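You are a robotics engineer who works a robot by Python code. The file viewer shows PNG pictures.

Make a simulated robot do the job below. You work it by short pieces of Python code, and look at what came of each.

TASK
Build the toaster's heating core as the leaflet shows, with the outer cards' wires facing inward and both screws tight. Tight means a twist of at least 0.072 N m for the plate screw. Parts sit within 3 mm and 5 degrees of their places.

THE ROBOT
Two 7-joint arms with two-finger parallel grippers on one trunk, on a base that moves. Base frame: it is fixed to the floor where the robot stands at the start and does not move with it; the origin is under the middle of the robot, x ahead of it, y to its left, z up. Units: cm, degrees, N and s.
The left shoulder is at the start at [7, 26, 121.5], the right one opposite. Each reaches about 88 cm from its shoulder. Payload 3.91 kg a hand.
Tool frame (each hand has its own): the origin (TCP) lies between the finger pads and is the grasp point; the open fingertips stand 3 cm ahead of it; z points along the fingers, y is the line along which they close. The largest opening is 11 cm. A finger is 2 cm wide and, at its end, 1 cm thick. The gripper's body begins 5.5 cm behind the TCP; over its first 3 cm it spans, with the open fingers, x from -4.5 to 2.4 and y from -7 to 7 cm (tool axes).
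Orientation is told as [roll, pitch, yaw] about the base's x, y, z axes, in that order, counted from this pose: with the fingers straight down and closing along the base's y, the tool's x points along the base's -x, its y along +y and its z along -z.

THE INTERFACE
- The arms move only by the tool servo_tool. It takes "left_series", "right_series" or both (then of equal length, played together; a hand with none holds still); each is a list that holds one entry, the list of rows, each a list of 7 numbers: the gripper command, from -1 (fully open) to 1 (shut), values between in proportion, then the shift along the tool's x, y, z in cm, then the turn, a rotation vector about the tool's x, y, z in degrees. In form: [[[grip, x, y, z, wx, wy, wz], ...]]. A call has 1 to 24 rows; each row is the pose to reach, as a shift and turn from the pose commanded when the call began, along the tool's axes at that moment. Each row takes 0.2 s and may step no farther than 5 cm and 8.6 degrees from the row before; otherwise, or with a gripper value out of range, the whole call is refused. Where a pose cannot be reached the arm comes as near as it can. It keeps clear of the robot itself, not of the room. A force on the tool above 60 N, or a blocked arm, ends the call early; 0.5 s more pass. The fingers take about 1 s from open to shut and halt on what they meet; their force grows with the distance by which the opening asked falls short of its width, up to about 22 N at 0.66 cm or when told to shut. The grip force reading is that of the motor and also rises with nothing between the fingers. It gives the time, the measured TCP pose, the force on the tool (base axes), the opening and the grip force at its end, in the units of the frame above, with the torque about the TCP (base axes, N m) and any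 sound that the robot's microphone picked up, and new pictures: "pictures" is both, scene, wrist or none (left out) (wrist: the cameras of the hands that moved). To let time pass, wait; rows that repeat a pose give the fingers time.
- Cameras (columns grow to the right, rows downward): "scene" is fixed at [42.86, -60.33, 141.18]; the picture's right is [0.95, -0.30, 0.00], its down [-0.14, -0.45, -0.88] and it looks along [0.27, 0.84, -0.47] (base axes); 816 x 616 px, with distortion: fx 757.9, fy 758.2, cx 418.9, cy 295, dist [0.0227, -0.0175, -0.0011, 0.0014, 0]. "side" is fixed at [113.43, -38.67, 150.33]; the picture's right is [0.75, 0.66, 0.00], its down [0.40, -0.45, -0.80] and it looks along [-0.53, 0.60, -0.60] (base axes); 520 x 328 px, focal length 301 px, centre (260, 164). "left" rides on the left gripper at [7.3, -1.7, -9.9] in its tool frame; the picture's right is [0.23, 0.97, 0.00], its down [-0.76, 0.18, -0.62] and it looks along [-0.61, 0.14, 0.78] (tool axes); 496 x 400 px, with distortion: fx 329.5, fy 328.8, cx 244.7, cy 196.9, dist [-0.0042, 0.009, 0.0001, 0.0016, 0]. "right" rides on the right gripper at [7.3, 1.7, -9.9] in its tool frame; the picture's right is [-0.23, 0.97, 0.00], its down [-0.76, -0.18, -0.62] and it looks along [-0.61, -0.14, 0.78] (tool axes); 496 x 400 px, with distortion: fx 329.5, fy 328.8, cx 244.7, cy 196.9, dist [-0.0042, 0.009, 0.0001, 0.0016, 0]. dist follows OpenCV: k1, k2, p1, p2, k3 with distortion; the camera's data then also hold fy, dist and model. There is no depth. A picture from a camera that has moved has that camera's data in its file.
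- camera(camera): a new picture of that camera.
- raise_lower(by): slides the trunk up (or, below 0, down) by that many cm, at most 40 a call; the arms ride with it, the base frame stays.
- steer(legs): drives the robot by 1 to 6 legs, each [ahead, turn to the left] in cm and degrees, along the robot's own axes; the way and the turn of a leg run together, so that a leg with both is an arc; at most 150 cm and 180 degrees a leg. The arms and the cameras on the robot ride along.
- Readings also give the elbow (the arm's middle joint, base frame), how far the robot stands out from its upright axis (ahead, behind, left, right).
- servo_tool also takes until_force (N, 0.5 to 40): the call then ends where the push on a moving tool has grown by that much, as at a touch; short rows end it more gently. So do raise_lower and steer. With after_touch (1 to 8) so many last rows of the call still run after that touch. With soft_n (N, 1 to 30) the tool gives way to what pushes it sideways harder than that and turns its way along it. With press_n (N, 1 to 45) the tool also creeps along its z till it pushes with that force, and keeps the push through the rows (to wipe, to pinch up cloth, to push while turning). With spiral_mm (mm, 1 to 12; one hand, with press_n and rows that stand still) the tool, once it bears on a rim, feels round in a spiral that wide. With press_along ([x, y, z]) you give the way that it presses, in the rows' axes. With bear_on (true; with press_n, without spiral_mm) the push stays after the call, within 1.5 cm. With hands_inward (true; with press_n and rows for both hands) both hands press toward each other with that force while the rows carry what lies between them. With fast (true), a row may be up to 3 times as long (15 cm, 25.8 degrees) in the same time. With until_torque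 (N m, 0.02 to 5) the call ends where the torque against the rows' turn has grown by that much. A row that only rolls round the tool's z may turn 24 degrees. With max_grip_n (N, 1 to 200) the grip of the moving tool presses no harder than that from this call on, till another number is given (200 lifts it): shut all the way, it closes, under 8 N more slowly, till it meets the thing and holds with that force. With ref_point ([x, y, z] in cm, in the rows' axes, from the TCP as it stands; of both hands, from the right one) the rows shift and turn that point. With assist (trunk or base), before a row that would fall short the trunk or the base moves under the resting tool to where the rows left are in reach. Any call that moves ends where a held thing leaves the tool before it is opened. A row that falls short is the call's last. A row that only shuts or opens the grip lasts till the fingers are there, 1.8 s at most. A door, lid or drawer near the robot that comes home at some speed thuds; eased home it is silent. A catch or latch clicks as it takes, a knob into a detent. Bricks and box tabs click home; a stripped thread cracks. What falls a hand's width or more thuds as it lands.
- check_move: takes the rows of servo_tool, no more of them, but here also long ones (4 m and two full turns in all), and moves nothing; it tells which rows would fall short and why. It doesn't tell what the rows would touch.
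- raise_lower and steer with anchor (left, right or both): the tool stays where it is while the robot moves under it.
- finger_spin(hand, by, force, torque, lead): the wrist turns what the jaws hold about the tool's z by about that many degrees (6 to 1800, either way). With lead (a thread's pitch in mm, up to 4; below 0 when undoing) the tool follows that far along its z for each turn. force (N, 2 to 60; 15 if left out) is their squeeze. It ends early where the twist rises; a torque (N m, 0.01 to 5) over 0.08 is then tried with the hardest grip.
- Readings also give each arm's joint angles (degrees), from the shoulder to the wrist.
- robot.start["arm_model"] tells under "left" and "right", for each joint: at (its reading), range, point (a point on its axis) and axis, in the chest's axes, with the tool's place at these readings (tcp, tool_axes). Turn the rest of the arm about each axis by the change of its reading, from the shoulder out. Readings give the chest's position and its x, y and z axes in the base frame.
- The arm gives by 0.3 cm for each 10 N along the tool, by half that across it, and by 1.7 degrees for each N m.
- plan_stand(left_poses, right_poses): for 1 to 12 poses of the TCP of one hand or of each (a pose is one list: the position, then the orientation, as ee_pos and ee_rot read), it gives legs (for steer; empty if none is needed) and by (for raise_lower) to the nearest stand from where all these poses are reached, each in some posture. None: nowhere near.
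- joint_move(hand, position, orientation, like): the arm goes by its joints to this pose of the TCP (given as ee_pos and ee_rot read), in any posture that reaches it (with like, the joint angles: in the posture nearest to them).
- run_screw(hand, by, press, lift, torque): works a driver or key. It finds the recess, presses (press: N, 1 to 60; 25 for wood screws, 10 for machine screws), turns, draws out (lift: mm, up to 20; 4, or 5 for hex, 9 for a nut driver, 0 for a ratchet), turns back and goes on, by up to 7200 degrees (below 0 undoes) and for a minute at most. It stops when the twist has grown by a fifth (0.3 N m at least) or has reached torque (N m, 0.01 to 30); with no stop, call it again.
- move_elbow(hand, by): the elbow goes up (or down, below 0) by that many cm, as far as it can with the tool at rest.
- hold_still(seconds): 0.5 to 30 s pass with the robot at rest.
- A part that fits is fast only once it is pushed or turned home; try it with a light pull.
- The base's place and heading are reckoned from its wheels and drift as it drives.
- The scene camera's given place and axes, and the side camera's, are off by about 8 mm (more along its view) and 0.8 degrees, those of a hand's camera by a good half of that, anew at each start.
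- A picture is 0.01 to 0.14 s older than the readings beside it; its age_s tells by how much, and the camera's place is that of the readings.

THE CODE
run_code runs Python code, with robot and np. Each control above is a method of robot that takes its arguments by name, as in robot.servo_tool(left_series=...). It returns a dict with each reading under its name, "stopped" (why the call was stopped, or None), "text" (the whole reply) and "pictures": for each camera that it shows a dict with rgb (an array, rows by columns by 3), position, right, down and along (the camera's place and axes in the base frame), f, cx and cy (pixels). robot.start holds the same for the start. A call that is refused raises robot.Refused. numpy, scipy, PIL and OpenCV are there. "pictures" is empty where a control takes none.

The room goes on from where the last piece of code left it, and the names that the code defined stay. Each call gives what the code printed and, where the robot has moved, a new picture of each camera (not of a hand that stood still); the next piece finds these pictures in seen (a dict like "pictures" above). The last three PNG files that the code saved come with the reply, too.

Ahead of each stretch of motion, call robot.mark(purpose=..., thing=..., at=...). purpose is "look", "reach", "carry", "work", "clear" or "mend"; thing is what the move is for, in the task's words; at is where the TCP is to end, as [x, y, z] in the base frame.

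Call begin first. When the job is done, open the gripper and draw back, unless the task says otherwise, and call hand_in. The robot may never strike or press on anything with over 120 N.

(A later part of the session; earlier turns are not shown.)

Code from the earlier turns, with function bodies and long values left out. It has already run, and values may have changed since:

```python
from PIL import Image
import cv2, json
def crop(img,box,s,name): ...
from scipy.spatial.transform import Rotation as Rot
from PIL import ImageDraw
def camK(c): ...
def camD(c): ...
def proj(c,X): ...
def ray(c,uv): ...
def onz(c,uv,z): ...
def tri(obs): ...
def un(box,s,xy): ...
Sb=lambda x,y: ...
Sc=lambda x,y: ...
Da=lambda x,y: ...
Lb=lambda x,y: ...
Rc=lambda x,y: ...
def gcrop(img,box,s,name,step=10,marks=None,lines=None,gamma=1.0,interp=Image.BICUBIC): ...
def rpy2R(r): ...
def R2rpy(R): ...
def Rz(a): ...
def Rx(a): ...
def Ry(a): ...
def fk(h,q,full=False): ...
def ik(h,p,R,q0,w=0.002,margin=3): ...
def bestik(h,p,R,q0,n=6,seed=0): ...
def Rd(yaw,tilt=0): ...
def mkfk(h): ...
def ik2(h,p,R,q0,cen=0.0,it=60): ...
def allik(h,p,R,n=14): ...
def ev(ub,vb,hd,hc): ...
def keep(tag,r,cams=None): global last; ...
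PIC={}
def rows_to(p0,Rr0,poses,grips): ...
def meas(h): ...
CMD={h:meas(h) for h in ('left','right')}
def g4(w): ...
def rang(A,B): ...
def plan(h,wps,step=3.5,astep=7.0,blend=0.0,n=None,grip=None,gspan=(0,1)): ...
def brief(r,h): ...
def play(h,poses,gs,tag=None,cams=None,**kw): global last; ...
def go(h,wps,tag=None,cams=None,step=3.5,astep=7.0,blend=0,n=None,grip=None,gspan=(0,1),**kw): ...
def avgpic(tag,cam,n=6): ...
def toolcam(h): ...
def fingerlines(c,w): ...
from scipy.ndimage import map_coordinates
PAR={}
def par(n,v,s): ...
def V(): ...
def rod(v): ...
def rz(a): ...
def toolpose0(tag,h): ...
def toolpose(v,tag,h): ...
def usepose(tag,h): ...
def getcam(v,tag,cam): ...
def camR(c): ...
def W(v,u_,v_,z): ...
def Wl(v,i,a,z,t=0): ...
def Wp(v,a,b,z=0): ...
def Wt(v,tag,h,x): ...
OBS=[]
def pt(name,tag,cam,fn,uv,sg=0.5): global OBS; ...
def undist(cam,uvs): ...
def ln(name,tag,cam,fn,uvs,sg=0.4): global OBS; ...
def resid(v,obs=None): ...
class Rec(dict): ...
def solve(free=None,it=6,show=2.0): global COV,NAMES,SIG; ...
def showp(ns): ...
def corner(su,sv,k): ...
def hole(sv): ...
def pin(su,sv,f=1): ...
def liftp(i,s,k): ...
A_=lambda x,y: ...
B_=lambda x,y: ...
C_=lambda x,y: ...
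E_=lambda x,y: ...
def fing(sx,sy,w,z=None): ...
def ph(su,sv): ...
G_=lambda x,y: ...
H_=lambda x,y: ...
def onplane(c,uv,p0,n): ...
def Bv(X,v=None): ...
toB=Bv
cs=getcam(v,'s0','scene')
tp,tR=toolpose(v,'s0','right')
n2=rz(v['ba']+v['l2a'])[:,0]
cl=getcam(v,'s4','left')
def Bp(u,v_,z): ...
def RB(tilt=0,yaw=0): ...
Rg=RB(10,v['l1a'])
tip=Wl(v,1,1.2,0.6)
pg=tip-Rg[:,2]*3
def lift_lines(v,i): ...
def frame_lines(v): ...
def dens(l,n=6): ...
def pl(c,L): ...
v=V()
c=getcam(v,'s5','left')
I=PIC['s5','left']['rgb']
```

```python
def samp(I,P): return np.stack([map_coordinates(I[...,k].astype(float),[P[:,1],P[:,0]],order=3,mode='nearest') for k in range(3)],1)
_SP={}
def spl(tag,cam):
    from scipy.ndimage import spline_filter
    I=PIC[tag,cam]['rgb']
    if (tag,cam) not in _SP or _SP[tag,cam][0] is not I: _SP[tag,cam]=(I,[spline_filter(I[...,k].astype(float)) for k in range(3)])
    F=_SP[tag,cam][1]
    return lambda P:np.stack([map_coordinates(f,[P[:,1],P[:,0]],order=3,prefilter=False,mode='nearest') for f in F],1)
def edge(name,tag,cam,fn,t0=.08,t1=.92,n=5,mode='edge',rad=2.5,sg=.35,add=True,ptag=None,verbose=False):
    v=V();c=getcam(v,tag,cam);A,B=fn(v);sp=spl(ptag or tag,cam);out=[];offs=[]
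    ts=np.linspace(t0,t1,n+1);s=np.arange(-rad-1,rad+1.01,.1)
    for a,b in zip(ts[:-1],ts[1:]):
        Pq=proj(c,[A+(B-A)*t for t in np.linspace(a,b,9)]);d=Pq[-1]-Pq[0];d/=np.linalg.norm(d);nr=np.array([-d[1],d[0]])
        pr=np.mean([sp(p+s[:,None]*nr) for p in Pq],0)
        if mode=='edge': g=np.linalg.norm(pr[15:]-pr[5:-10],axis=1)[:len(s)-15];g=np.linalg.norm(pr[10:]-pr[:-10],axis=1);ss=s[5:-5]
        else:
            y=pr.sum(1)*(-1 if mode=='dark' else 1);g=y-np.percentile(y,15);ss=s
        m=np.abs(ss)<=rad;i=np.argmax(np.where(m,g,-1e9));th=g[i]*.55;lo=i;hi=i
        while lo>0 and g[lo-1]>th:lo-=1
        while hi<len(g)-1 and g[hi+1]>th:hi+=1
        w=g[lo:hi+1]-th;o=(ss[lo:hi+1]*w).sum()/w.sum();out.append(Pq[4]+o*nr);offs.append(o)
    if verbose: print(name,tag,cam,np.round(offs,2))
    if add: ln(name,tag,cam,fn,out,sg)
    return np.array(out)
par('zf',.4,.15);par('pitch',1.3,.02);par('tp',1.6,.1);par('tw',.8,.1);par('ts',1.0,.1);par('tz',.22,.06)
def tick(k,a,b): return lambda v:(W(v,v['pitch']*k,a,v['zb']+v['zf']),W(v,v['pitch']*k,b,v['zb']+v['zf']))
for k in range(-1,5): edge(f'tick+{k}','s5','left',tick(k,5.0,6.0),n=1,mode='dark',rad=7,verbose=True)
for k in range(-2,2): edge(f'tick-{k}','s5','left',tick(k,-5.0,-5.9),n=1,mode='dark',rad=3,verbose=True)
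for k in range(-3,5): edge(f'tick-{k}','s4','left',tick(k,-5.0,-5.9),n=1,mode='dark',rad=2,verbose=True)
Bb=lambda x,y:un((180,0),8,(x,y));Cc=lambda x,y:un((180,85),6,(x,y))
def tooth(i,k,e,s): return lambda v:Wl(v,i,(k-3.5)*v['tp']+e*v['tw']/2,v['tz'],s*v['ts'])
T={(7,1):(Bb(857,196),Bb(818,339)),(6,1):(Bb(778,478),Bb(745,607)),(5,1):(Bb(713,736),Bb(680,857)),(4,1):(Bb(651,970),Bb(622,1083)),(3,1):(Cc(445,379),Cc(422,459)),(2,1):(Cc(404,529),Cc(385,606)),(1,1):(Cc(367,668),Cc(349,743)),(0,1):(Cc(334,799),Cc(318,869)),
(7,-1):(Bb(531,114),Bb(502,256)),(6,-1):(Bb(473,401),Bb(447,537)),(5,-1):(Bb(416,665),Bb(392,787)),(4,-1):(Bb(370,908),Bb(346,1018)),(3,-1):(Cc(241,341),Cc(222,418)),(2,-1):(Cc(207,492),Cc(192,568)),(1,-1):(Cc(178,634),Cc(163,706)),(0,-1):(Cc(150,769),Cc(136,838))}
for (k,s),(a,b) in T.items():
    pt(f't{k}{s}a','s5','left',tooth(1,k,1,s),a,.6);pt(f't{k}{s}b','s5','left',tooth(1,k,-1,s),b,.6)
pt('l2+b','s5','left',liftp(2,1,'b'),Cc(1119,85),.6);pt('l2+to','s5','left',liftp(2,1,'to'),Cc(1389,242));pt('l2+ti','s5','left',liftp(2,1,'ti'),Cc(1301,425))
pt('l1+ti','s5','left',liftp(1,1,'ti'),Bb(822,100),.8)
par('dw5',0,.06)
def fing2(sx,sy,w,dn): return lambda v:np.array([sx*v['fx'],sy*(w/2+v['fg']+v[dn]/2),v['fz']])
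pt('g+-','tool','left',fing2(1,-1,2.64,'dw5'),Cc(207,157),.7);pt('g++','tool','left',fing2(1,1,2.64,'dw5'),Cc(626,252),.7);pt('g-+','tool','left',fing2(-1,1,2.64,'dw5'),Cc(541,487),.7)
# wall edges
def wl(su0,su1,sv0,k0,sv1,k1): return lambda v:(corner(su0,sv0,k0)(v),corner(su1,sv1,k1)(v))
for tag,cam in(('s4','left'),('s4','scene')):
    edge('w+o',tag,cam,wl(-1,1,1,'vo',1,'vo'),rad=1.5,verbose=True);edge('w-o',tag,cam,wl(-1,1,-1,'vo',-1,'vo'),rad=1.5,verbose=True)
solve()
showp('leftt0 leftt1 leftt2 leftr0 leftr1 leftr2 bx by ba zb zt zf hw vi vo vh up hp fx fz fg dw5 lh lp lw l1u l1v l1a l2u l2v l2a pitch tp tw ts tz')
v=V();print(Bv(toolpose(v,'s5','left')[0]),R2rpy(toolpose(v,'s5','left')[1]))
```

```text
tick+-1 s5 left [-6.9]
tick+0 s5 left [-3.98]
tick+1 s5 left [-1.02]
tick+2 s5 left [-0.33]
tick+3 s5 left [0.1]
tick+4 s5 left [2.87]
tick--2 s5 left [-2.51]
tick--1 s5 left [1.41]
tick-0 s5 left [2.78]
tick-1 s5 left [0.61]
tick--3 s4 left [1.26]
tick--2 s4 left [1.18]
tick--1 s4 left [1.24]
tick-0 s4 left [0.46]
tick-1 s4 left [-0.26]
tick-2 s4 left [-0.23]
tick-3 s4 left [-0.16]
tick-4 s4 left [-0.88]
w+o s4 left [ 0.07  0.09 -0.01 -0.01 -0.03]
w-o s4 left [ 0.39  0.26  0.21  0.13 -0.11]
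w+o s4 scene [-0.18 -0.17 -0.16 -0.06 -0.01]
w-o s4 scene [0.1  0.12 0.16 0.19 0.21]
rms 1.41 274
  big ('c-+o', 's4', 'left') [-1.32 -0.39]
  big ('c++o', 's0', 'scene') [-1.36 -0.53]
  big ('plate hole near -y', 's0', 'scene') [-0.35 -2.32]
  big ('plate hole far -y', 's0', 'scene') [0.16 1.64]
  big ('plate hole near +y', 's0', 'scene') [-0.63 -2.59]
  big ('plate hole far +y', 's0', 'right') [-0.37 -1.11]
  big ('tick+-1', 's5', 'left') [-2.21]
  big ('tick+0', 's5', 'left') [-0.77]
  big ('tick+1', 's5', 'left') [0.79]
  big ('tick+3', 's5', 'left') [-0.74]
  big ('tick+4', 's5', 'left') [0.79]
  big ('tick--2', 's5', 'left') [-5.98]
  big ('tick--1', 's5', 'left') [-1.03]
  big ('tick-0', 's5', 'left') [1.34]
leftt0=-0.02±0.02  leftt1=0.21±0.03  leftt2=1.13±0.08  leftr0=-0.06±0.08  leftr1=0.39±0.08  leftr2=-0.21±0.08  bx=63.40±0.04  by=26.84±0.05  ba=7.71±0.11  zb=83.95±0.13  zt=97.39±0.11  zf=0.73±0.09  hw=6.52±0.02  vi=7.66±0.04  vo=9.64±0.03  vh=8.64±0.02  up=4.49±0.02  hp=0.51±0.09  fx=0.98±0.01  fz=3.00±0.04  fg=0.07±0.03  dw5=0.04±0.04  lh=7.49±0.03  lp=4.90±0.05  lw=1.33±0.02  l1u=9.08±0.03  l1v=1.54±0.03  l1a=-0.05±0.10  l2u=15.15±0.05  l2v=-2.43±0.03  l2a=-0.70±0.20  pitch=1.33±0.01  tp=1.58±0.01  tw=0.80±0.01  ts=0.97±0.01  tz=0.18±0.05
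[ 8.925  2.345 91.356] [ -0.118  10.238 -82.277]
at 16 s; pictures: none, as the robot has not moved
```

```python
OBS=[o for o in OBS if not o[0].startswith('tick')]
for k,x in zip((1,2,3,4),(1.4,2.7,4.0,5.4)): par(f'sl{k}',x,.2)
PAR['zf']=[.5,.5,.3]
par('ptu',0,1.5);par('ptv',0,.5)
def Wp(v,a,b,z=0): return W(v,*(np.array([v['pu'],v['pv'],v['pz']])+rz(v['pa'])@rod([v['ptv'],v['ptu'],0])@[a,b,z]))
def su(v,k): return 0 if k==0 else np.sign(k)*v[f'sl{abs(k)}']
def tick(k,a,b): return lambda v:(W(v,su(v,k),a,v['zb']+v['zf']),W(v,su(v,k),b,v['zb']+v['zf']))
for rep in range(2):
    for k in range(-1,5): edge(f'tick+{k}','s5','left',tick(k,5.0,6.0),n=1,mode='dark',rad=8,verbose=rep)
    for k in range(-2,3): edge(f'tick-{k}','s5','left',tick(k,-4.9,-5.6),n=1,mode='dark',rad=8,verbose=rep)
    for k in range(-3,5): edge(f'tick-{k}','s4','left',tick(k,-5.0,-5.9),n=1,mode='dark',rad=3,verbose=rep)
    solve()
showp('leftt0 leftt1 leftt2 leftr0 leftr1 leftr2 bx by ba zb zt zf hw vi vo vh up hp fx fz fg dw5 lh lp lw l1u l1v l1a l2u l2v l2a sl1 sl2 sl3 sl4 tp tw ts tz pu pv pz pa ptu ptv')
v=V();print(Bv(toolpose(v,'s5','left')[0]),R2rpy(toolpose(v,'s5','left')[1]))
def ortho(tag,cam,o,ex,ey,w,h,s,gamma=1):
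    v=V();c=getcam(v,tag,cam);X,Y=np.meshgrid((np.arange(int(w*s))+.5)/s,(np.arange(int(h*s))+.5)/s)
    Pw=o+X.reshape(-1,1)*ex+Y.reshape(-1,1)*ey;uv=proj(c,Pw).astype(np.float32).reshape(X.shape+(2,))
    a=cv2.remap(np.asarray(PIC[tag,cam]['rgb']),uv[...,0],uv[...,1],cv2.INTER_CUBIC)
    return (255*(a/255.)**gamma).astype(np.uint8)
eu=rz(v['ba'])[:,0];ev_=rz(v['ba'])[:,1];ez=np.array([0,0,1.])
a=ortho('s4','left',W(v,-7,-6.9,v['zt']+1),eu,-ez,14,5,100,.6)
b=ortho('s4','scene',W(v,-7,6.9,v['zt']+1),eu,-ez,14,5,100,.6)
im=Image.fromarray(np.r_[a,b]);d=ImageDraw.Draw(im)
for k in range(-4,5): x=(su(v,k)+7)*100;d.line([(x,0),(x,1000)],fill=(0,255,255))
im.save('a.png')
a=ortho('s4','left',W(v,-7,10,v['zt']),eu,-ev_,14,4,100);b=ortho('s4','left',W(v,-7,-6,v['zt']),eu,-ev_,14,4,100)
im=Image.fromarray(np.r_[a,b]);d=ImageDraw.Draw(im)
for k in range(-4,5): x=(su(v,k)+7)*100;d.line([(x,0),(x,1000)],fill=(0,255,255))
for y in (240,560): d.line([(0,y),(1400,y)],fill=(0,255,255))
im.save('b.png')
```

```text
rms 0.54 275
  big ('c-+o', 's4', 'left') [-1.07 -0.47]
  big ('c++o', 's0', 'scene') [-1.26 -0.43]
  big ('plate hole mid +y', 's0', 'scene') [0.37 1.05]
tick+-1 s5 left [0.04]
tick+0 s5 left [-0.07]
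tick+1 s5 left [-0.15]
tick+2 s5 left [0.03]
tick+3 s5 left [0.02]
tick+4 s5 left [0.01]
tick--2 s5 left [-0.01]
tick--1 s5 left [0.09]
tick-0 s5 left [-0.09]
tick-1 s5 left [-0.02]
tick-2 s5 left [-0.05]
tick--3 s4 left [0.14]
tick--2 s4 left [0.13]
tick--1 s4 left [0.19]
tick-0 s4 left [0.08]
tick-1 s4 left [0.07]
tick-2 s4 left [0.19]
tick-3 s4 left [0.13]
tick-4 s4 left [0.04]
rms 0.54 275
  big ('c-+o', 's4', 'left') [-1.09 -0.47]
  big ('c++o', 's0', 'scene') [-1.27 -0.43]
  big ('plate hole mid +y', 's0', 'scene') [0.37 1.05]
leftt0=-0.03±0.02  leftt1=0.24±0.03  leftt2=1.15±0.08  leftr0=0.05±0.08  leftr1=0.44±0.08  leftr2=-0.22±0.08  bx=63.40±0.04  by=26.81±0.05  ba=7.62±0.11  zb=83.79±0.13  zt=97.28±0.11  zf=0.97±0.10  hw=6.53±0.02  vi=7.67±0.04  vo=9.66±0.03  vh=8.65±0.03  up=4.47±0.02  hp=0.53±0.10  fx=0.98±0.01  fz=3.00±0.04  fg=0.07±0.03  dw5=0.04±0.04  lh=7.51±0.03  lp=4.94±0.05  lw=1.33±0.02  l1u=9.10±0.03  l1v=1.57±0.03  l1a=0.10±0.10  l2u=15.21±0.05  l2v=-2.40±0.03  l2a=-0.67±0.20  sl1=1.39±0.01  sl2=2.69±0.01  sl3=3.98±0.02  sl4=5.37±0.02  tp=1.59±0.01  tw=0.80±0.01  ts=0.97±0.01  tz=0.19±0.05  pu=3.73±0.08  pv=-27.91±0.11  pz=84.54±0.16  pa=-2.10±0.18  ptu=-3.36±0.45  ptv=0.15±0.23
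[ 8.923  2.395 91.346] [ -0.118  10.282 -82.224]
at 16 s; pictures: a.png, b.png
```

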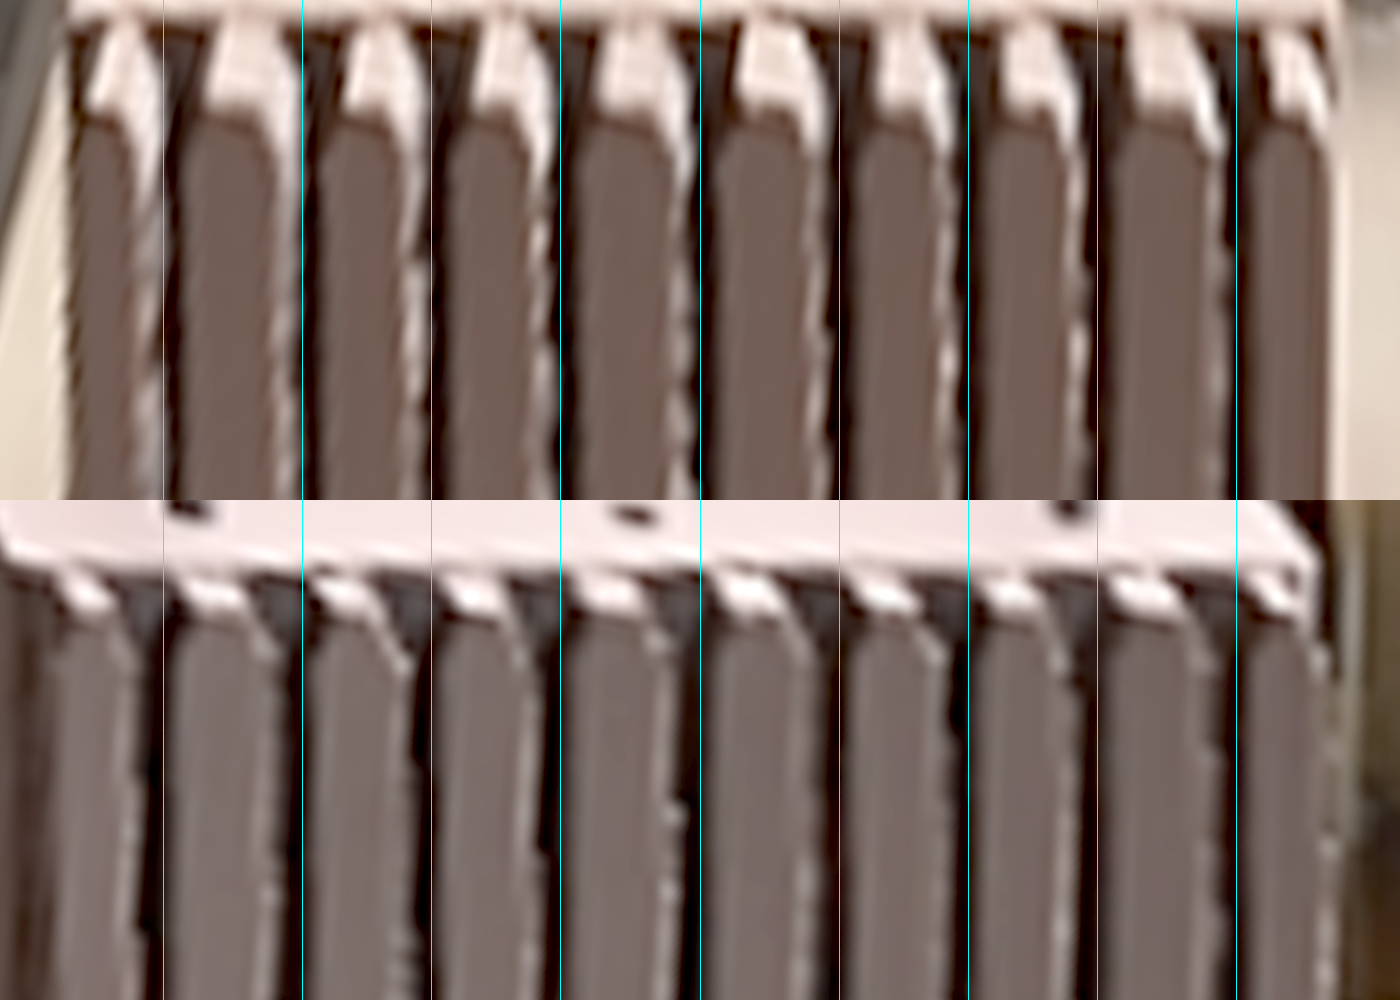

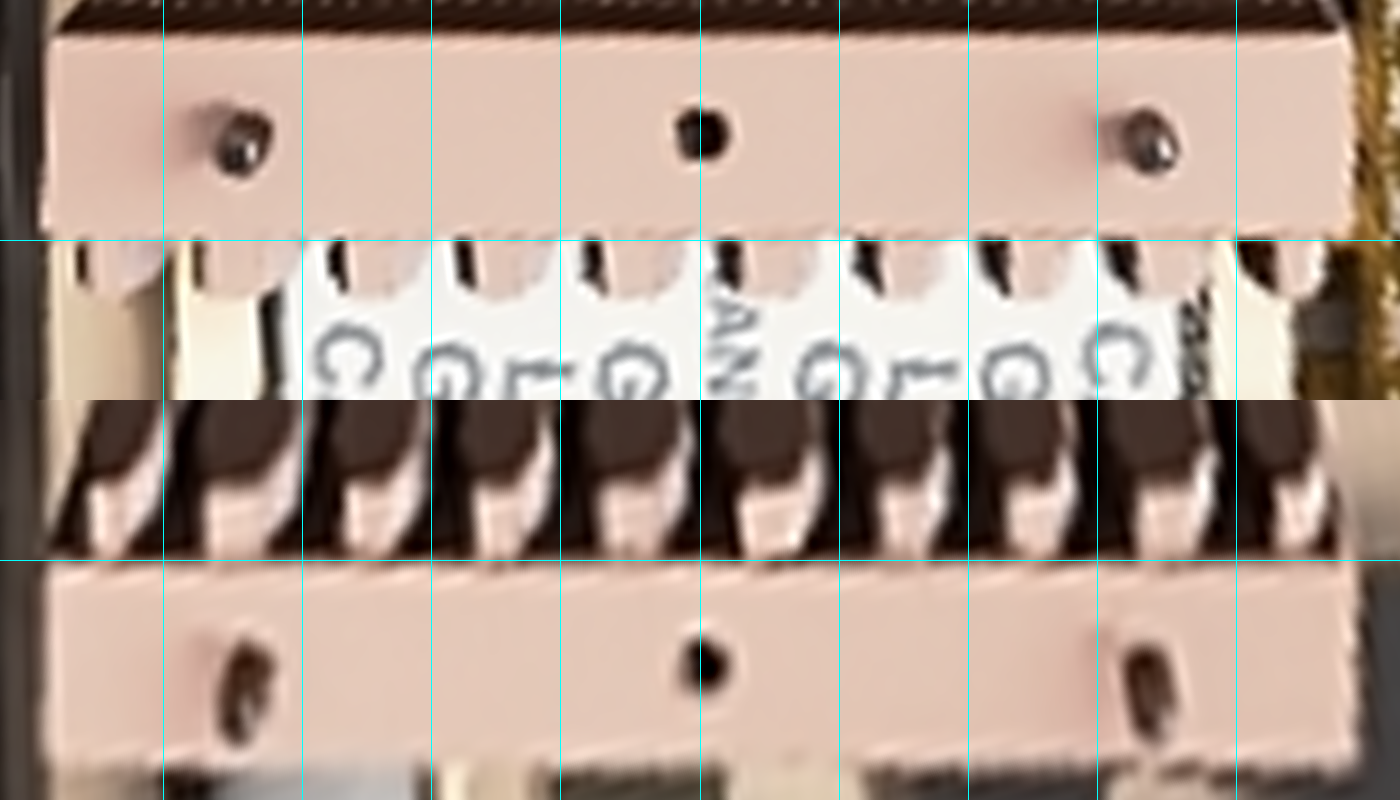

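```python
v=V()
CMD['left']=toolpose(v,'s5','left')
Rg=RB(10,v['l1a'])
pg=Wl(v,1,1.2,0.62)-Rg[:,2]*3
robot.mark(purpose='reach',thing='lift',at=list(map(float,pg)))
poses,gs=plan('left',[(pg,Rg)],n=5,grip=g4(1.6))
r=play('left',poses+[poses[-1]]*2,gs+[gs[-1],1.0],tag='s6')
print(Bv(pg),Bv(toolpose(v,'s6','left')[0]),R2rpy(toolpose(v,'s6','left')[1]))
```

```text
t=17.8 left B=[ 8.944  2.121 87.92 ] rot=[-0.2, 10.1, -82.2] F=[-2.6, -0.3, 10.1] T=[-0.04, 0.18, 0.01] w=0.15 gf=22.3 q=[83.6, 15.0, -123.5, 80.2, -63.7, -4.2, 67.3] chestz=133.64 stopped=None ["left joints allow a turn about the tool's z of: [250.0, -110.0]"]
[ 9.097  2.244 87.366] [ 8.993  2.066 87.876] [ -0.215  10.08  -82.218]
at 18 s; pictures: scene, left, side
```

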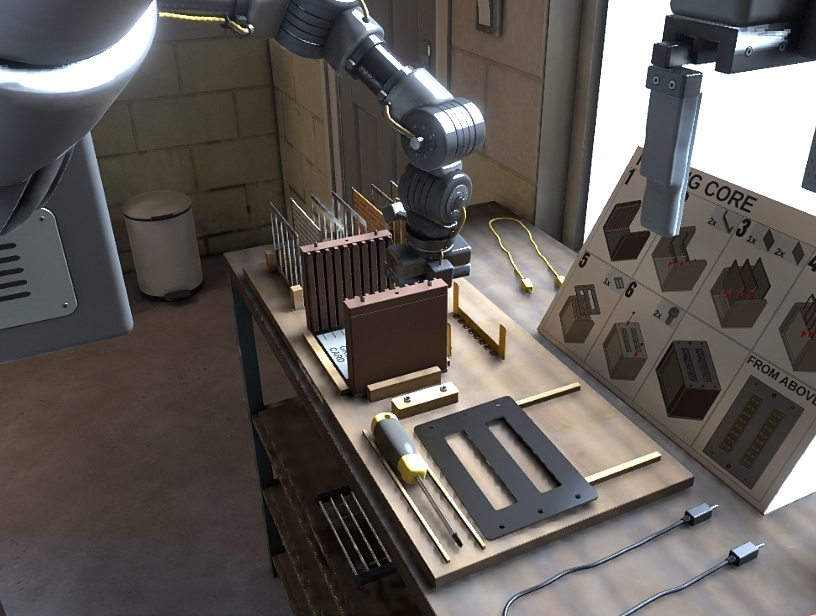

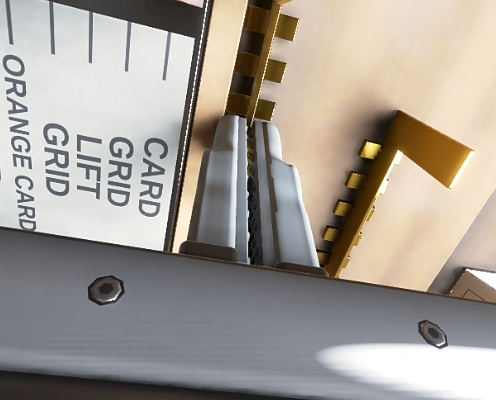

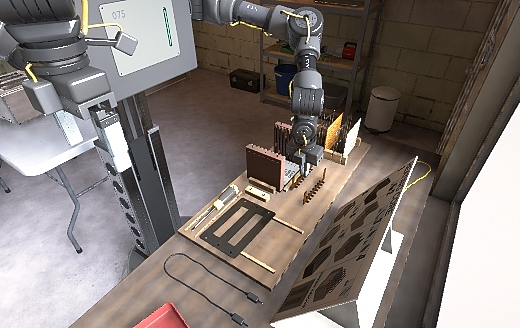

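```python
avgpic('s6','left',3)
v=V();c5=getcam(v,'s5','left');c6=getcam(v,'s6','left');c4=getcam(v,'s4','left');cs=getcam(v,'s0','scene')
for h in (.8,1.0,1.2):
    print(h,[Bv(onz(c5,uv,v['zb']+h))[:2] for uv in (Bb(515,10),Bb(335,900),Bb(297,10),Bb(160,830))])
print('near rail in scene',[Bv(onz(cs,Sb(*xy),v['zb']+1.0)) for xy in((250,690),(278,682),(400,920),(430,912))], Bv(onz(cs,Sb(402,940),v['zb'])))
gcrop(PIC['s6','left']['rgb'],(170,0,330,170),7,'a.png',10,lines=pl(c6,lift_lines(v,1)+[[tooth(1,k,1,1)(v),tooth(1,k,-1,1)(v),tooth(1,k,-1,-1)(v),tooth(1,k,1,-1)(v),tooth(1,k,1,1)(v)] for k in range(8)]+[[W(v,8,-7,v['zb']+1),W(v,8,7,v['zb']+1)]]))
gcrop(PIC['s6','left']['rgb'],(170,0,330,170),7,'b.png',10,gamma=.8)
```

```text
0.8 [array([7.871, 7.939]), array([7.89 , 2.909]), array([6.704, 7.66 ]), array([6.729, 3.098])]
1.0 [array([7.865, 7.929]), array([7.883, 2.959]), array([6.712, 7.654]), array([6.737, 3.146])]
1.2 [array([7.859, 7.919]), array([7.877, 3.008]), array([6.72 , 7.647]), array([6.744, 3.193])]
near rail in scene [array([-7.898,  7.706, 84.792]), array([-6.822,  7.786, 84.792]), array([-7.915, -7.892, 84.792]), array([-6.904, -7.908, 84.792])] [-7.809 -7.611 83.792]
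at 18 s; pictures: a.png, b.png
```

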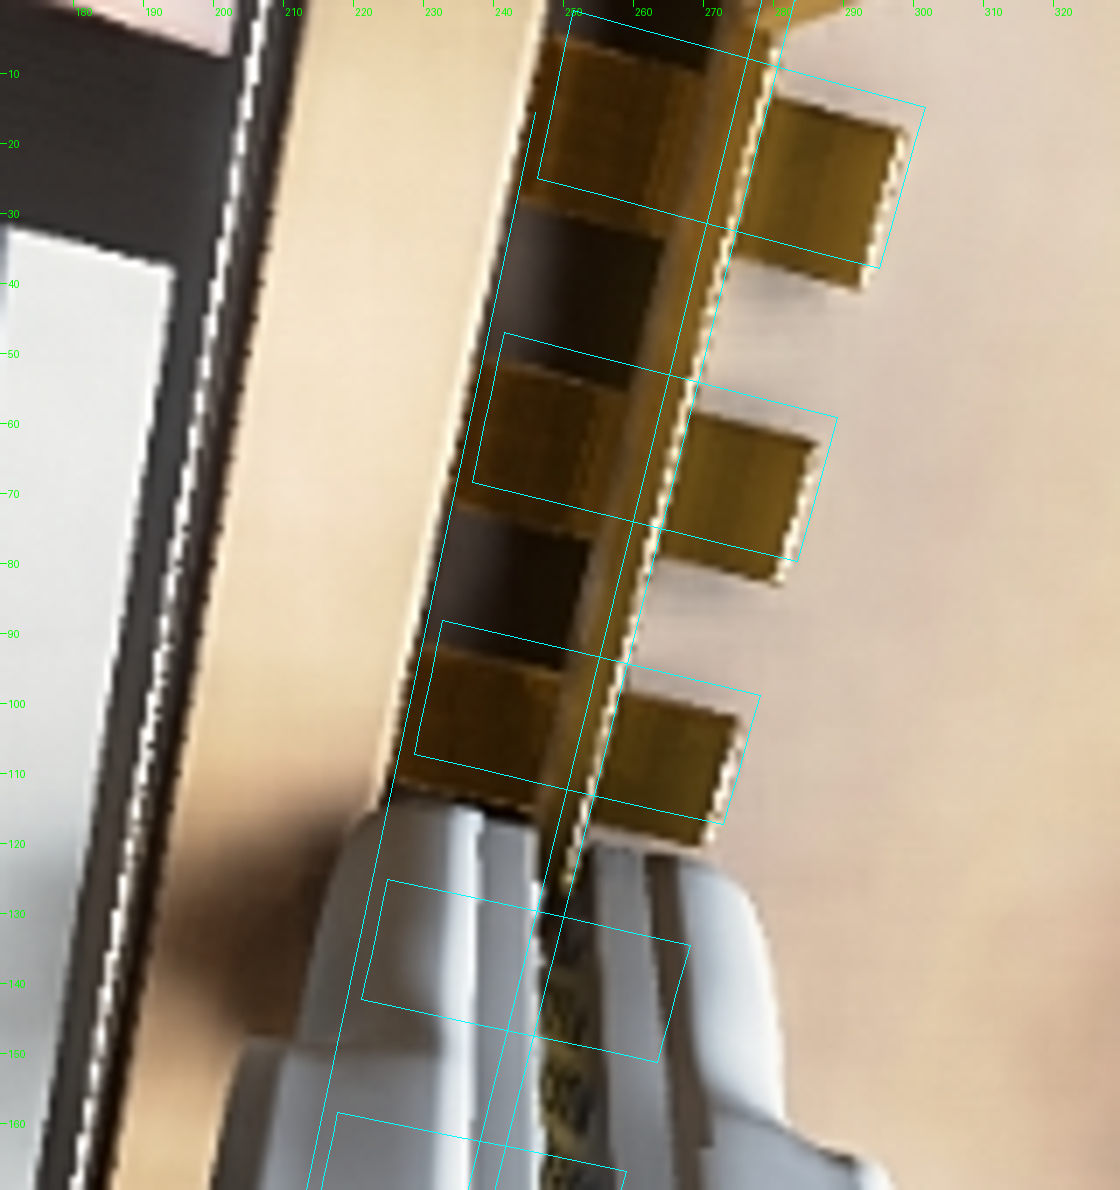

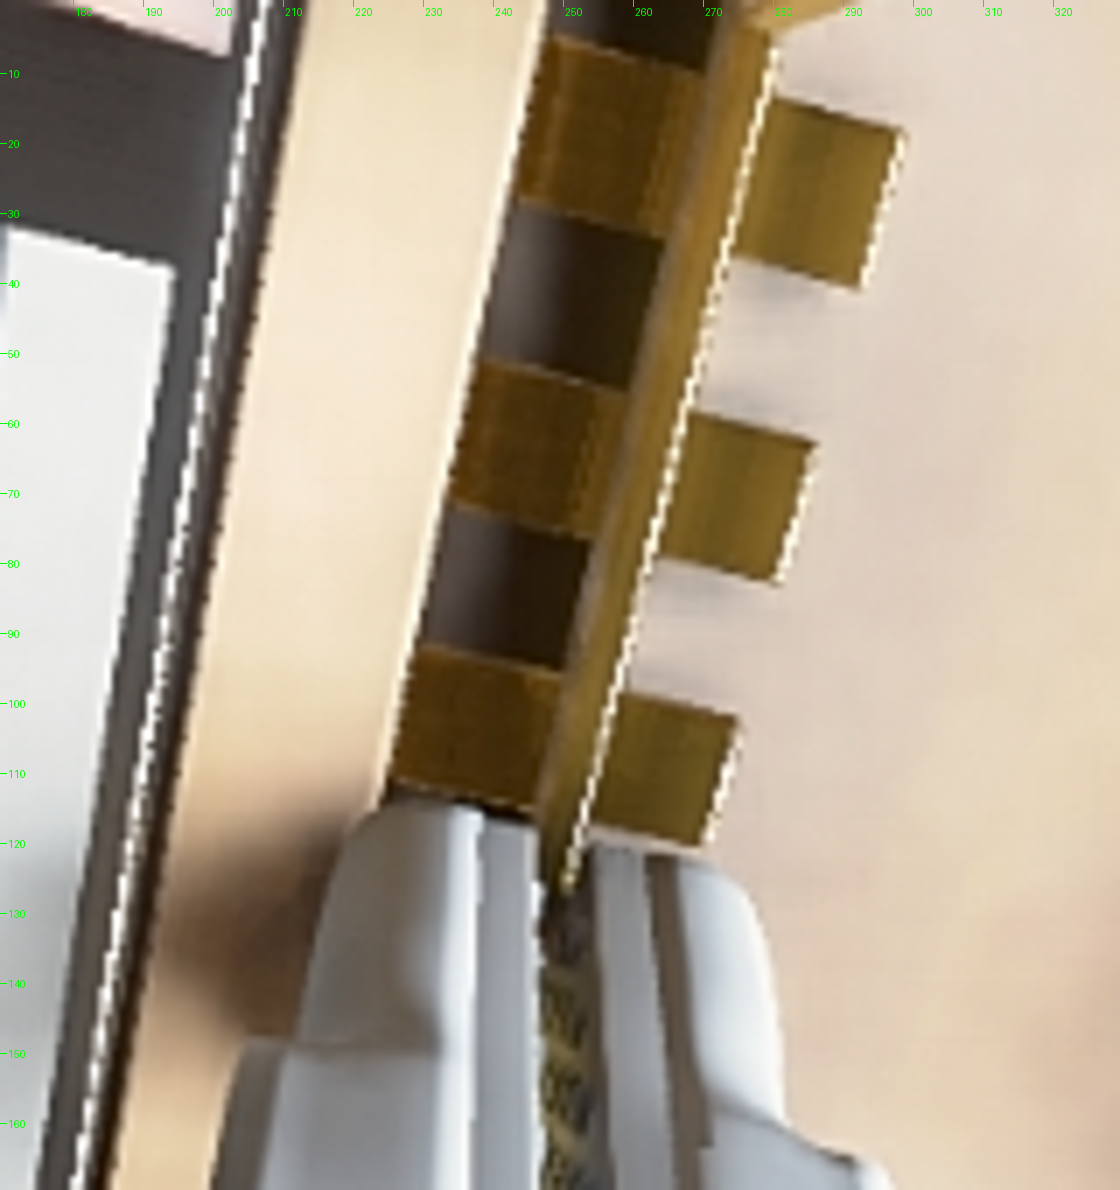

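```python
robot.mark(purpose='mend',thing='lift',at=list(map(float,pg+eu*0.8)))
p1=pg+ez*0.5; p2=p1+eu*0.8; p3=pg+eu*0.8
r=play('left',[(p1,Rg),((p1+p2)/2,Rg),(p2,Rg),(p2,Rg),(p3,Rg),(p3,Rg),(p3,Rg)],[1,1,1,g4(.9),g4(.9),g4(.9),1],tag='s7')
v=V();print(Bv(p3),Bv(toolpose(v,'s7','left')[0]),R2rpy(toolpose(v,'s7','left')[1]))
avgpic('s7','left',3)
gcrop(PIC['s7','left']['rgb'],(170,0,330,170),7,'a.png',10,gamma=.8)
```

```text
t=20.1 left B=[ 9.944  2.128 87.4  ] rot=[-0.1, 10.1, -82.1] F=[-0.2, 0.1, 0.7] T=[0.02, 0.01, 0.02] w=0.12 gf=21.5 q=[83.0, 14.2, -123.6, 77.2, -63.3, -3.4, 65.6] chestz=133.5 stopped=None ["left joints allow a turn about the tool's z of: [250.0, -120.0]"]
[ 9.897  2.244 87.366] [ 9.935  2.166 87.414] [ -0.133  10.149 -82.133]
at 20 s; pictures: scene, left, side, a.png
```

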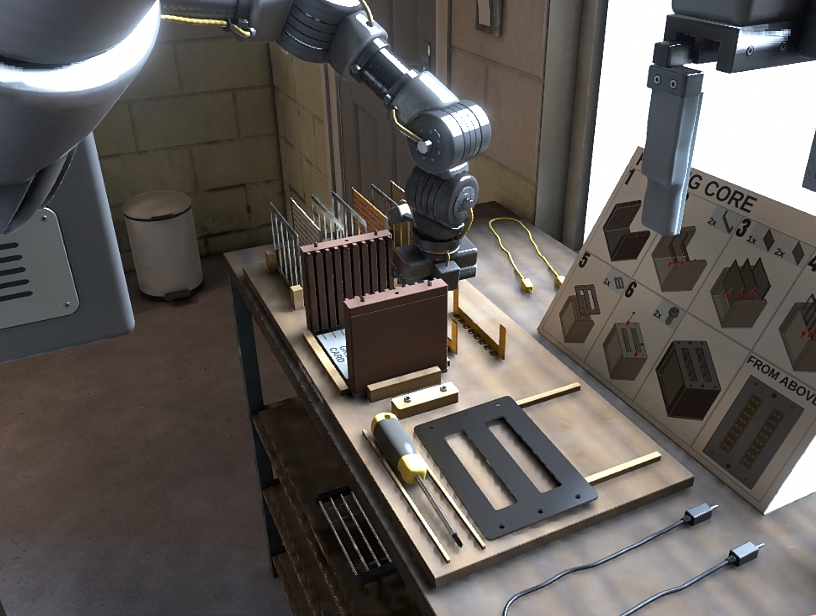

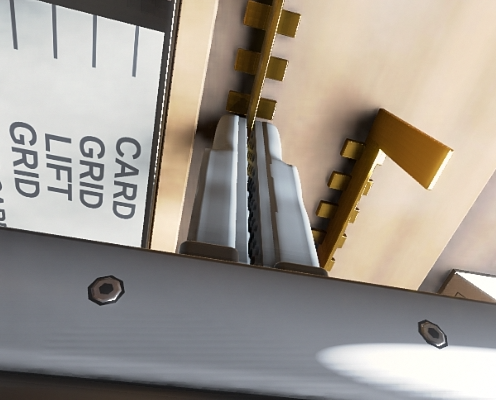

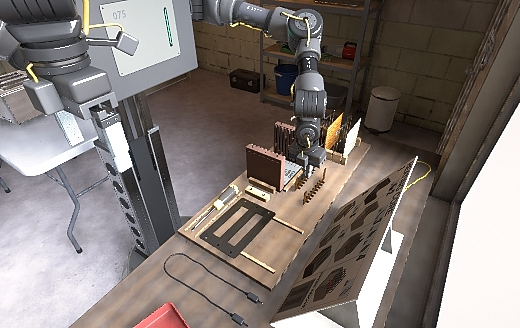

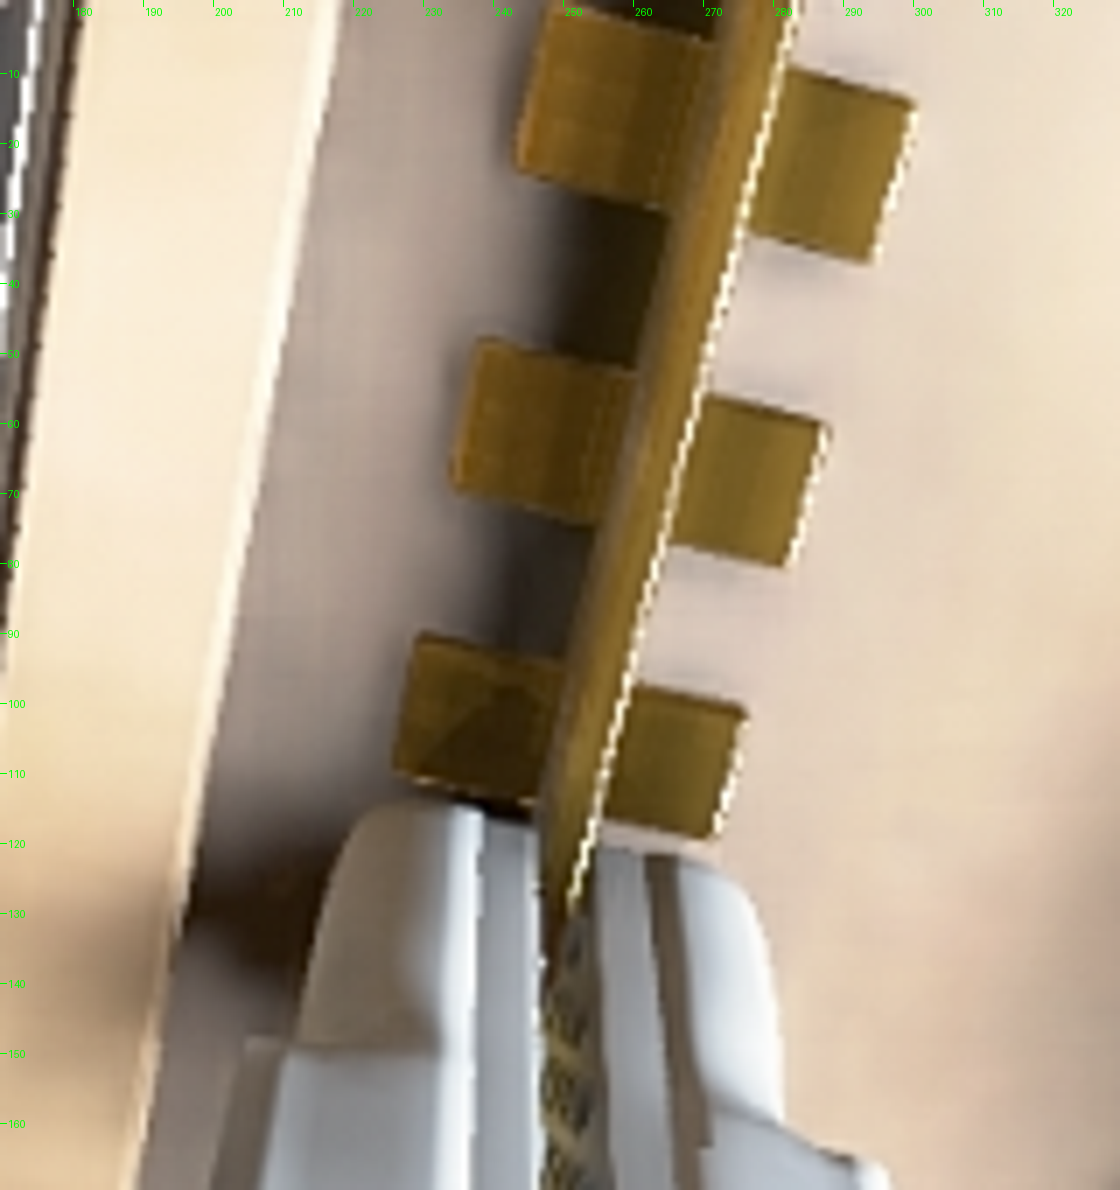

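```python
par('lv',6.4,.5);par('lu',6.2,.5);par('lv0',0,.02)
def lab(u0,v0,u1,v1): return lambda v:(W(v,u0(v) if callable(u0) else u0,v0(v) if callable(v0) else v0,v['zb']+v['zf']),W(v,u1(v) if callable(u1) else u1,v1(v) if callable(v1) else v1,v['zb']+v['zf']))
lvp=lambda v:v['lv']+v['lv0'];lvm=lambda v:-v['lv']+v['lv0'];lup=lambda v:v['lu']
v=V();c5=getcam(v,'s5','left');X=Bv(onz(c5,Bb(163,322),v['zb']+v['zf']));print(X)
PAR['lv'][:2]=[X[1]]*2;PAR['lu'][:2]=[X[0]]*2
usepose('s6','left');usepose('s7','left')
for rep in range(2):
    for t in('s5','s6','s7'):
        edge('lab+',t,'left',lab(1.6 if t!='s7' else 3,lvp,5.2,lvp),n=3,rad=5,verbose=rep)
        edge('labu',t,'left',lab(lup,6,lup,2.6 if t=='s5' else -1),n=3,rad=3 if rep else 4,verbose=rep)
    edge('lab-','s4','left',lab(-5,lvm,5,lvm),n=5,rad=2,verbose=rep)
    for t in('s6','s7'):
        for k in range(1,5): edge(f'tick+{k}',t,'left',tick(k,5.0,6.0),n=1,mode='dark',rad=8,verbose=rep)
    solve()
for n,x,s in(('l3u',9.9,1),('l3v',1.57,1),('l3a',0,3)):par(n,x,s)
J_=lambda x,y:un((170,0),7,(x,y))
for (k,s),(a,b) in {(7,1):((920,101),(876,265)),(6,1):((833,424),(789,569)),(5,1):((750,709),(717,840)),(7,-1):((549,7),(514,170)),(6,-1):((478,336),(448,489)),(5,-1):((416,630),(391,771))}.items():
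    pt(f't{k}{s}a','s7','left',tooth(3,k,1,s),J_(*a),.6);pt(f't{k}{s}b','s7','left',tooth(3,k,-1,s),J_(*b),.6)
solve()
showp('leftt0 leftt1 leftt2 leftr0 leftr1 leftr2 bx by ba zb zt zf hw vi vo vh lv lv0 lu lh l1v l3u l3v l3a l2u l2v l2a sl1 sl2 sl3 sl4')
v=V()
for t in('s5','s6','s7'): print(t,Bv(toolpose(v,t,'left')[0]),R2rpy(toolpose(v,t,'left')[1]),Bv(toolpose0(t,'left')[0]))
gcrop(PIC['s7','scene']['rgb'],(430,265,530,375),10,'c.png',10,gamma=0.7,lines=pl(getcam(v,'s7','scene'),lift_lines(v,3)+lift_lines(v,2)))
```

```text
[ 6.265  5.971 84.758]
rms 0.52 306
  big ('c-+o', 's4', 'left') [-1.05 -0.43]
  big ('c++o', 's0', 'scene') [-1.24 -0.39]
  big ('plate hole mid +y', 's0', 'scene') [0.35 1.04]
lab+ s5 left [-0.03 -0.03 -0.02]
labu s5 left [0.07 0.15 0.08]
lab+ s6 left [ 0.11 -0.06  0.05]
labu s6 left [-0.07 -0.06 -0.06]
lab+ s7 left [ 0.01  0.01 -0.06]
labu s7 left [-0.05 -0.05 -0.11]
lab- s4 left [0.02 0.04 0.04 0.05 0.06]
tick+1 s6 left [-0.03]
tick+2 s6 left [0.06]
tick+3 s6 left [0.07]
tick+4 s6 left [0.12]
tick+1 s7 left [0.03]
tick+2 s7 left [-0.16]
tick+3 s7 left [-0.03]
tick+4 s7 left [-0.01]
rms 0.51 306
  big ('c-+o', 's4', 'left') [-1.05 -0.43]
  big ('c++o', 's0', 'scene') [-1.24 -0.39]
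  big ('plate hole mid +y', 's0', 'scene') [0.35 1.04]
rms 0.52 330
  big ('c-+o', 's4', 'left') [-1.05 -0.43]
  big ('c++o', 's0', 'scene') [-1.23 -0.39]
  big ('plate hole mid +y', 's0', 'scene') [0.35 1.04]
leftt0=-0.03±0.02  leftt1=0.23±0.03  leftt2=1.15±0.08  leftr0=0.03±0.07  leftr1=0.44±0.07  leftr2=-0.23±0.08  bx=63.43±0.03  by=26.77±0.04  ba=7.64±0.10  zb=83.76±0.11  zt=97.23±0.09  zf=1.03±0.07  hw=6.54±0.02  vi=7.69±0.03  vo=9.67±0.02  vh=8.67±0.02  lv=5.99±0.02  lv0=-0.01±0.02  lu=6.28±0.02  lh=7.52±0.02  l1v=1.57±0.03  l3u=9.91±0.04  l3v=1.69±0.03  l3a=0.36±0.24  l2u=15.23±0.04  l2v=-2.40±0.03  l2a=-0.70±0.19  sl1=1.39±0.01  sl2=2.68±0.01  sl3=3.98±0.01  sl4=5.37±0.02
s5 [ 8.918  2.417 91.364] [ -0.117  10.284 -82.216] [ 8.883  2.419 91.342]
s6 [ 8.911  2.161 87.869] [ -0.218  10.085 -82.227] [ 8.963  2.111 87.876]
s7 [ 9.912  2.199 87.397] [ -0.132  10.144 -82.138] [ 9.905  2.211 87.414]
at 20 s; pictures: c.png
```

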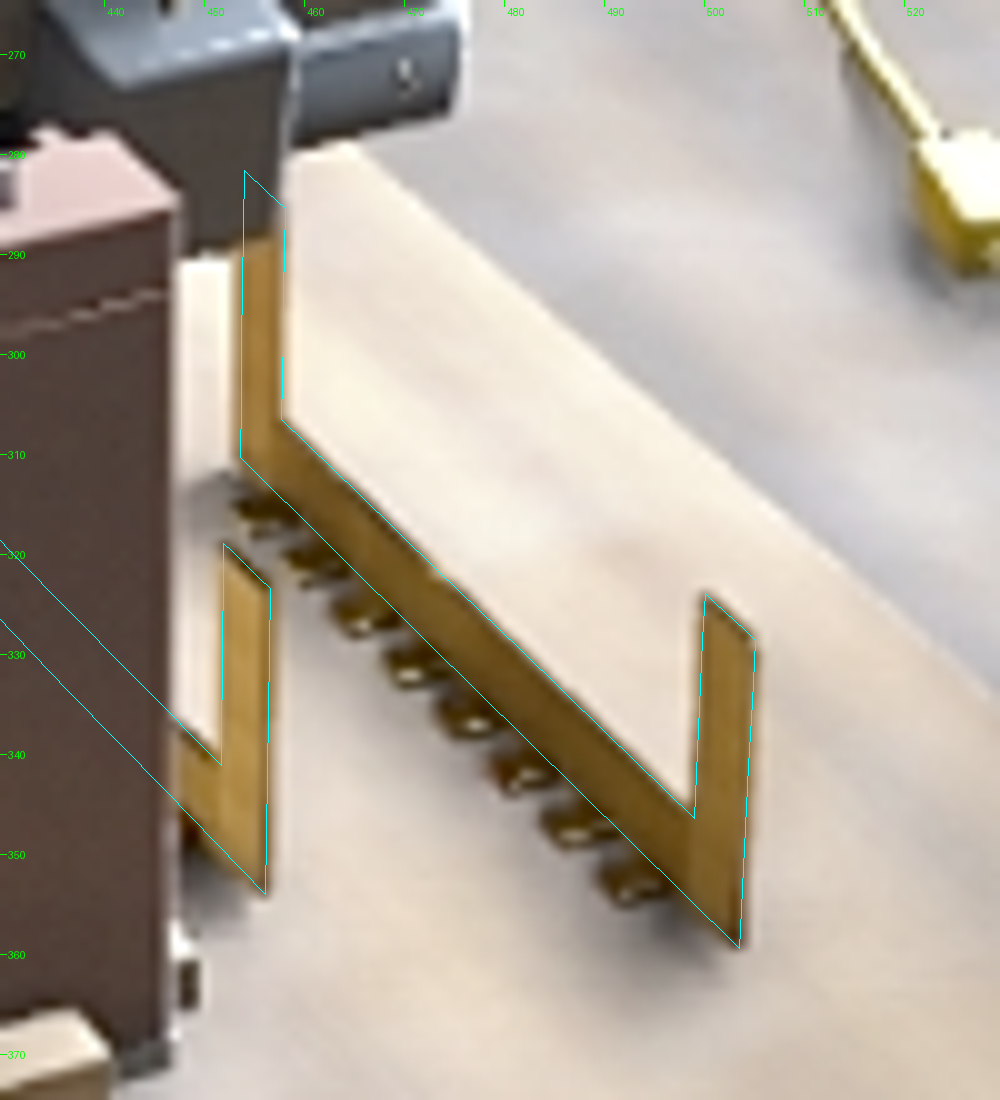

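```python
def setheld(tag,po,Ro,h='left'):
    global HELD
    p,R=toolpose(V(),tag,h);HELD=(R.T@(po-p),R.T@Ro)
def toolfor(po,Ro=None):
    if Ro is None: Ro=rz(PAR['ba'][0])
    R=Ro@HELD[1].T;return po-R@HELD[0],R
def heldpose(tag,h='left'):
    p,R=toolpose(V(),tag,h);return p+R@HELD[0],R@HELD[1]
def showheld(tag):
    po,Ro=heldpose(tag);print('held at',Bv(po),'rot uvz',Rot.from_matrix(rz(-PAR['ba'][0])@Ro).as_rotvec(degrees=True))
v=V()
setheld('s7',Wl(v,3,0,0),rz(v['ba']+0.28))
CMD['left']=toolpose(v,'s7','left')
pT,RT=toolfor(W(v,su(v,-2),0,v['zt']+0.7))
p0=CMD['left'][0]
robot.mark(purpose='carry',thing='lift',at=list(map(float,pT-ez*13.1)))
r=go('left',[(np.r_[p0[:2],pT[2]+2.6],RT),(pT+ez*2.2,RT),(pT,RT)],step=2.6,blend=1.2,tag='s8')
showheld('s8')
avgpic('s8','left',3);avgpic('s8','scene',3)
def held_lift_lines(tag):
    v=V();po,Ro=heldpose(tag);lh,lw,lp=v['lh'],v['lw'],v['lp'];f=lambda t,a,z:po+Ro@[t,a,z]
    L=[[f(0,a,z) for a,z in [(-lh,0),(-lh,lp),(-lh+lw,lp),(-lh+lw,1.35),(lh-lw,1.35),(lh-lw,lp),(lh,lp),(lh,0),(-lh,0)]]]
    for k in range(5,8): L.append([f(s*v['ts'],(k-3.5)*v['tp']+e*v['tw']/2,v['tz']) for e,s in[(1,1),(-1,1),(-1,-1),(1,-1),(1,1)]])
    return L
def frame_lines(v):
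    L=[]
    for s in(-1,1):
        L.append([W(v,a*v['hw'],s*v[k],v['zt']) for a,k in[(-1,'vi'),(1,'vi'),(1,'vo'),(-1,'vo'),(-1,'vi')]])
        for k in range(-4,5): L.append([W(v,su(v,k),s*v['vi'],v['zt']),W(v,su(v,k),s*7.05,v['zt'])])
    for k in range(-4,5):
        for s in(-1,1): L.append([W(v,su(v,k),s*6,v['zb']+v['zf']),W(v,su(v,k),s*4.5,v['zb']+v['zf'])])
    return L
gcrop(PIC['s8','left']['rgb'],(100,0,496,280),3,'a.png',20,lines=pl(getcam(v,'s8','left'),held_lift_lines('s8')+frame_lines(v)))
gcrop(PIC['s8','scene']['rgb'],(295,185,455,325),8,'b.png',10,gamma=.7,lines=pl(getcam(v,'s8','scene'),held_lift_lines('s8')[:1]+frame_lines(v)[:20]))
```

```text
t=23.8 left B=[ -2.622   0.858 101.69 ] rot=[0.0, 10.1, -82.7] F=[-0.1, 0.0, -0.4] T=[0.0, 0.01, -0.02] w=0.12 gf=21.7 q=[102.7, 18.5, -121.9, 123.3, -70.2, -2.6, 100.3] chestz=133.32 stopped=None ["left joints allow a turn about the tool's z of: [270.0, -70.0]"]
held at [-2.676  0.22  98.059] rot uvz [ 0.002 -0.153 -0.294]
at 24 s; pictures: scene, left, side, a.png, b.png
```

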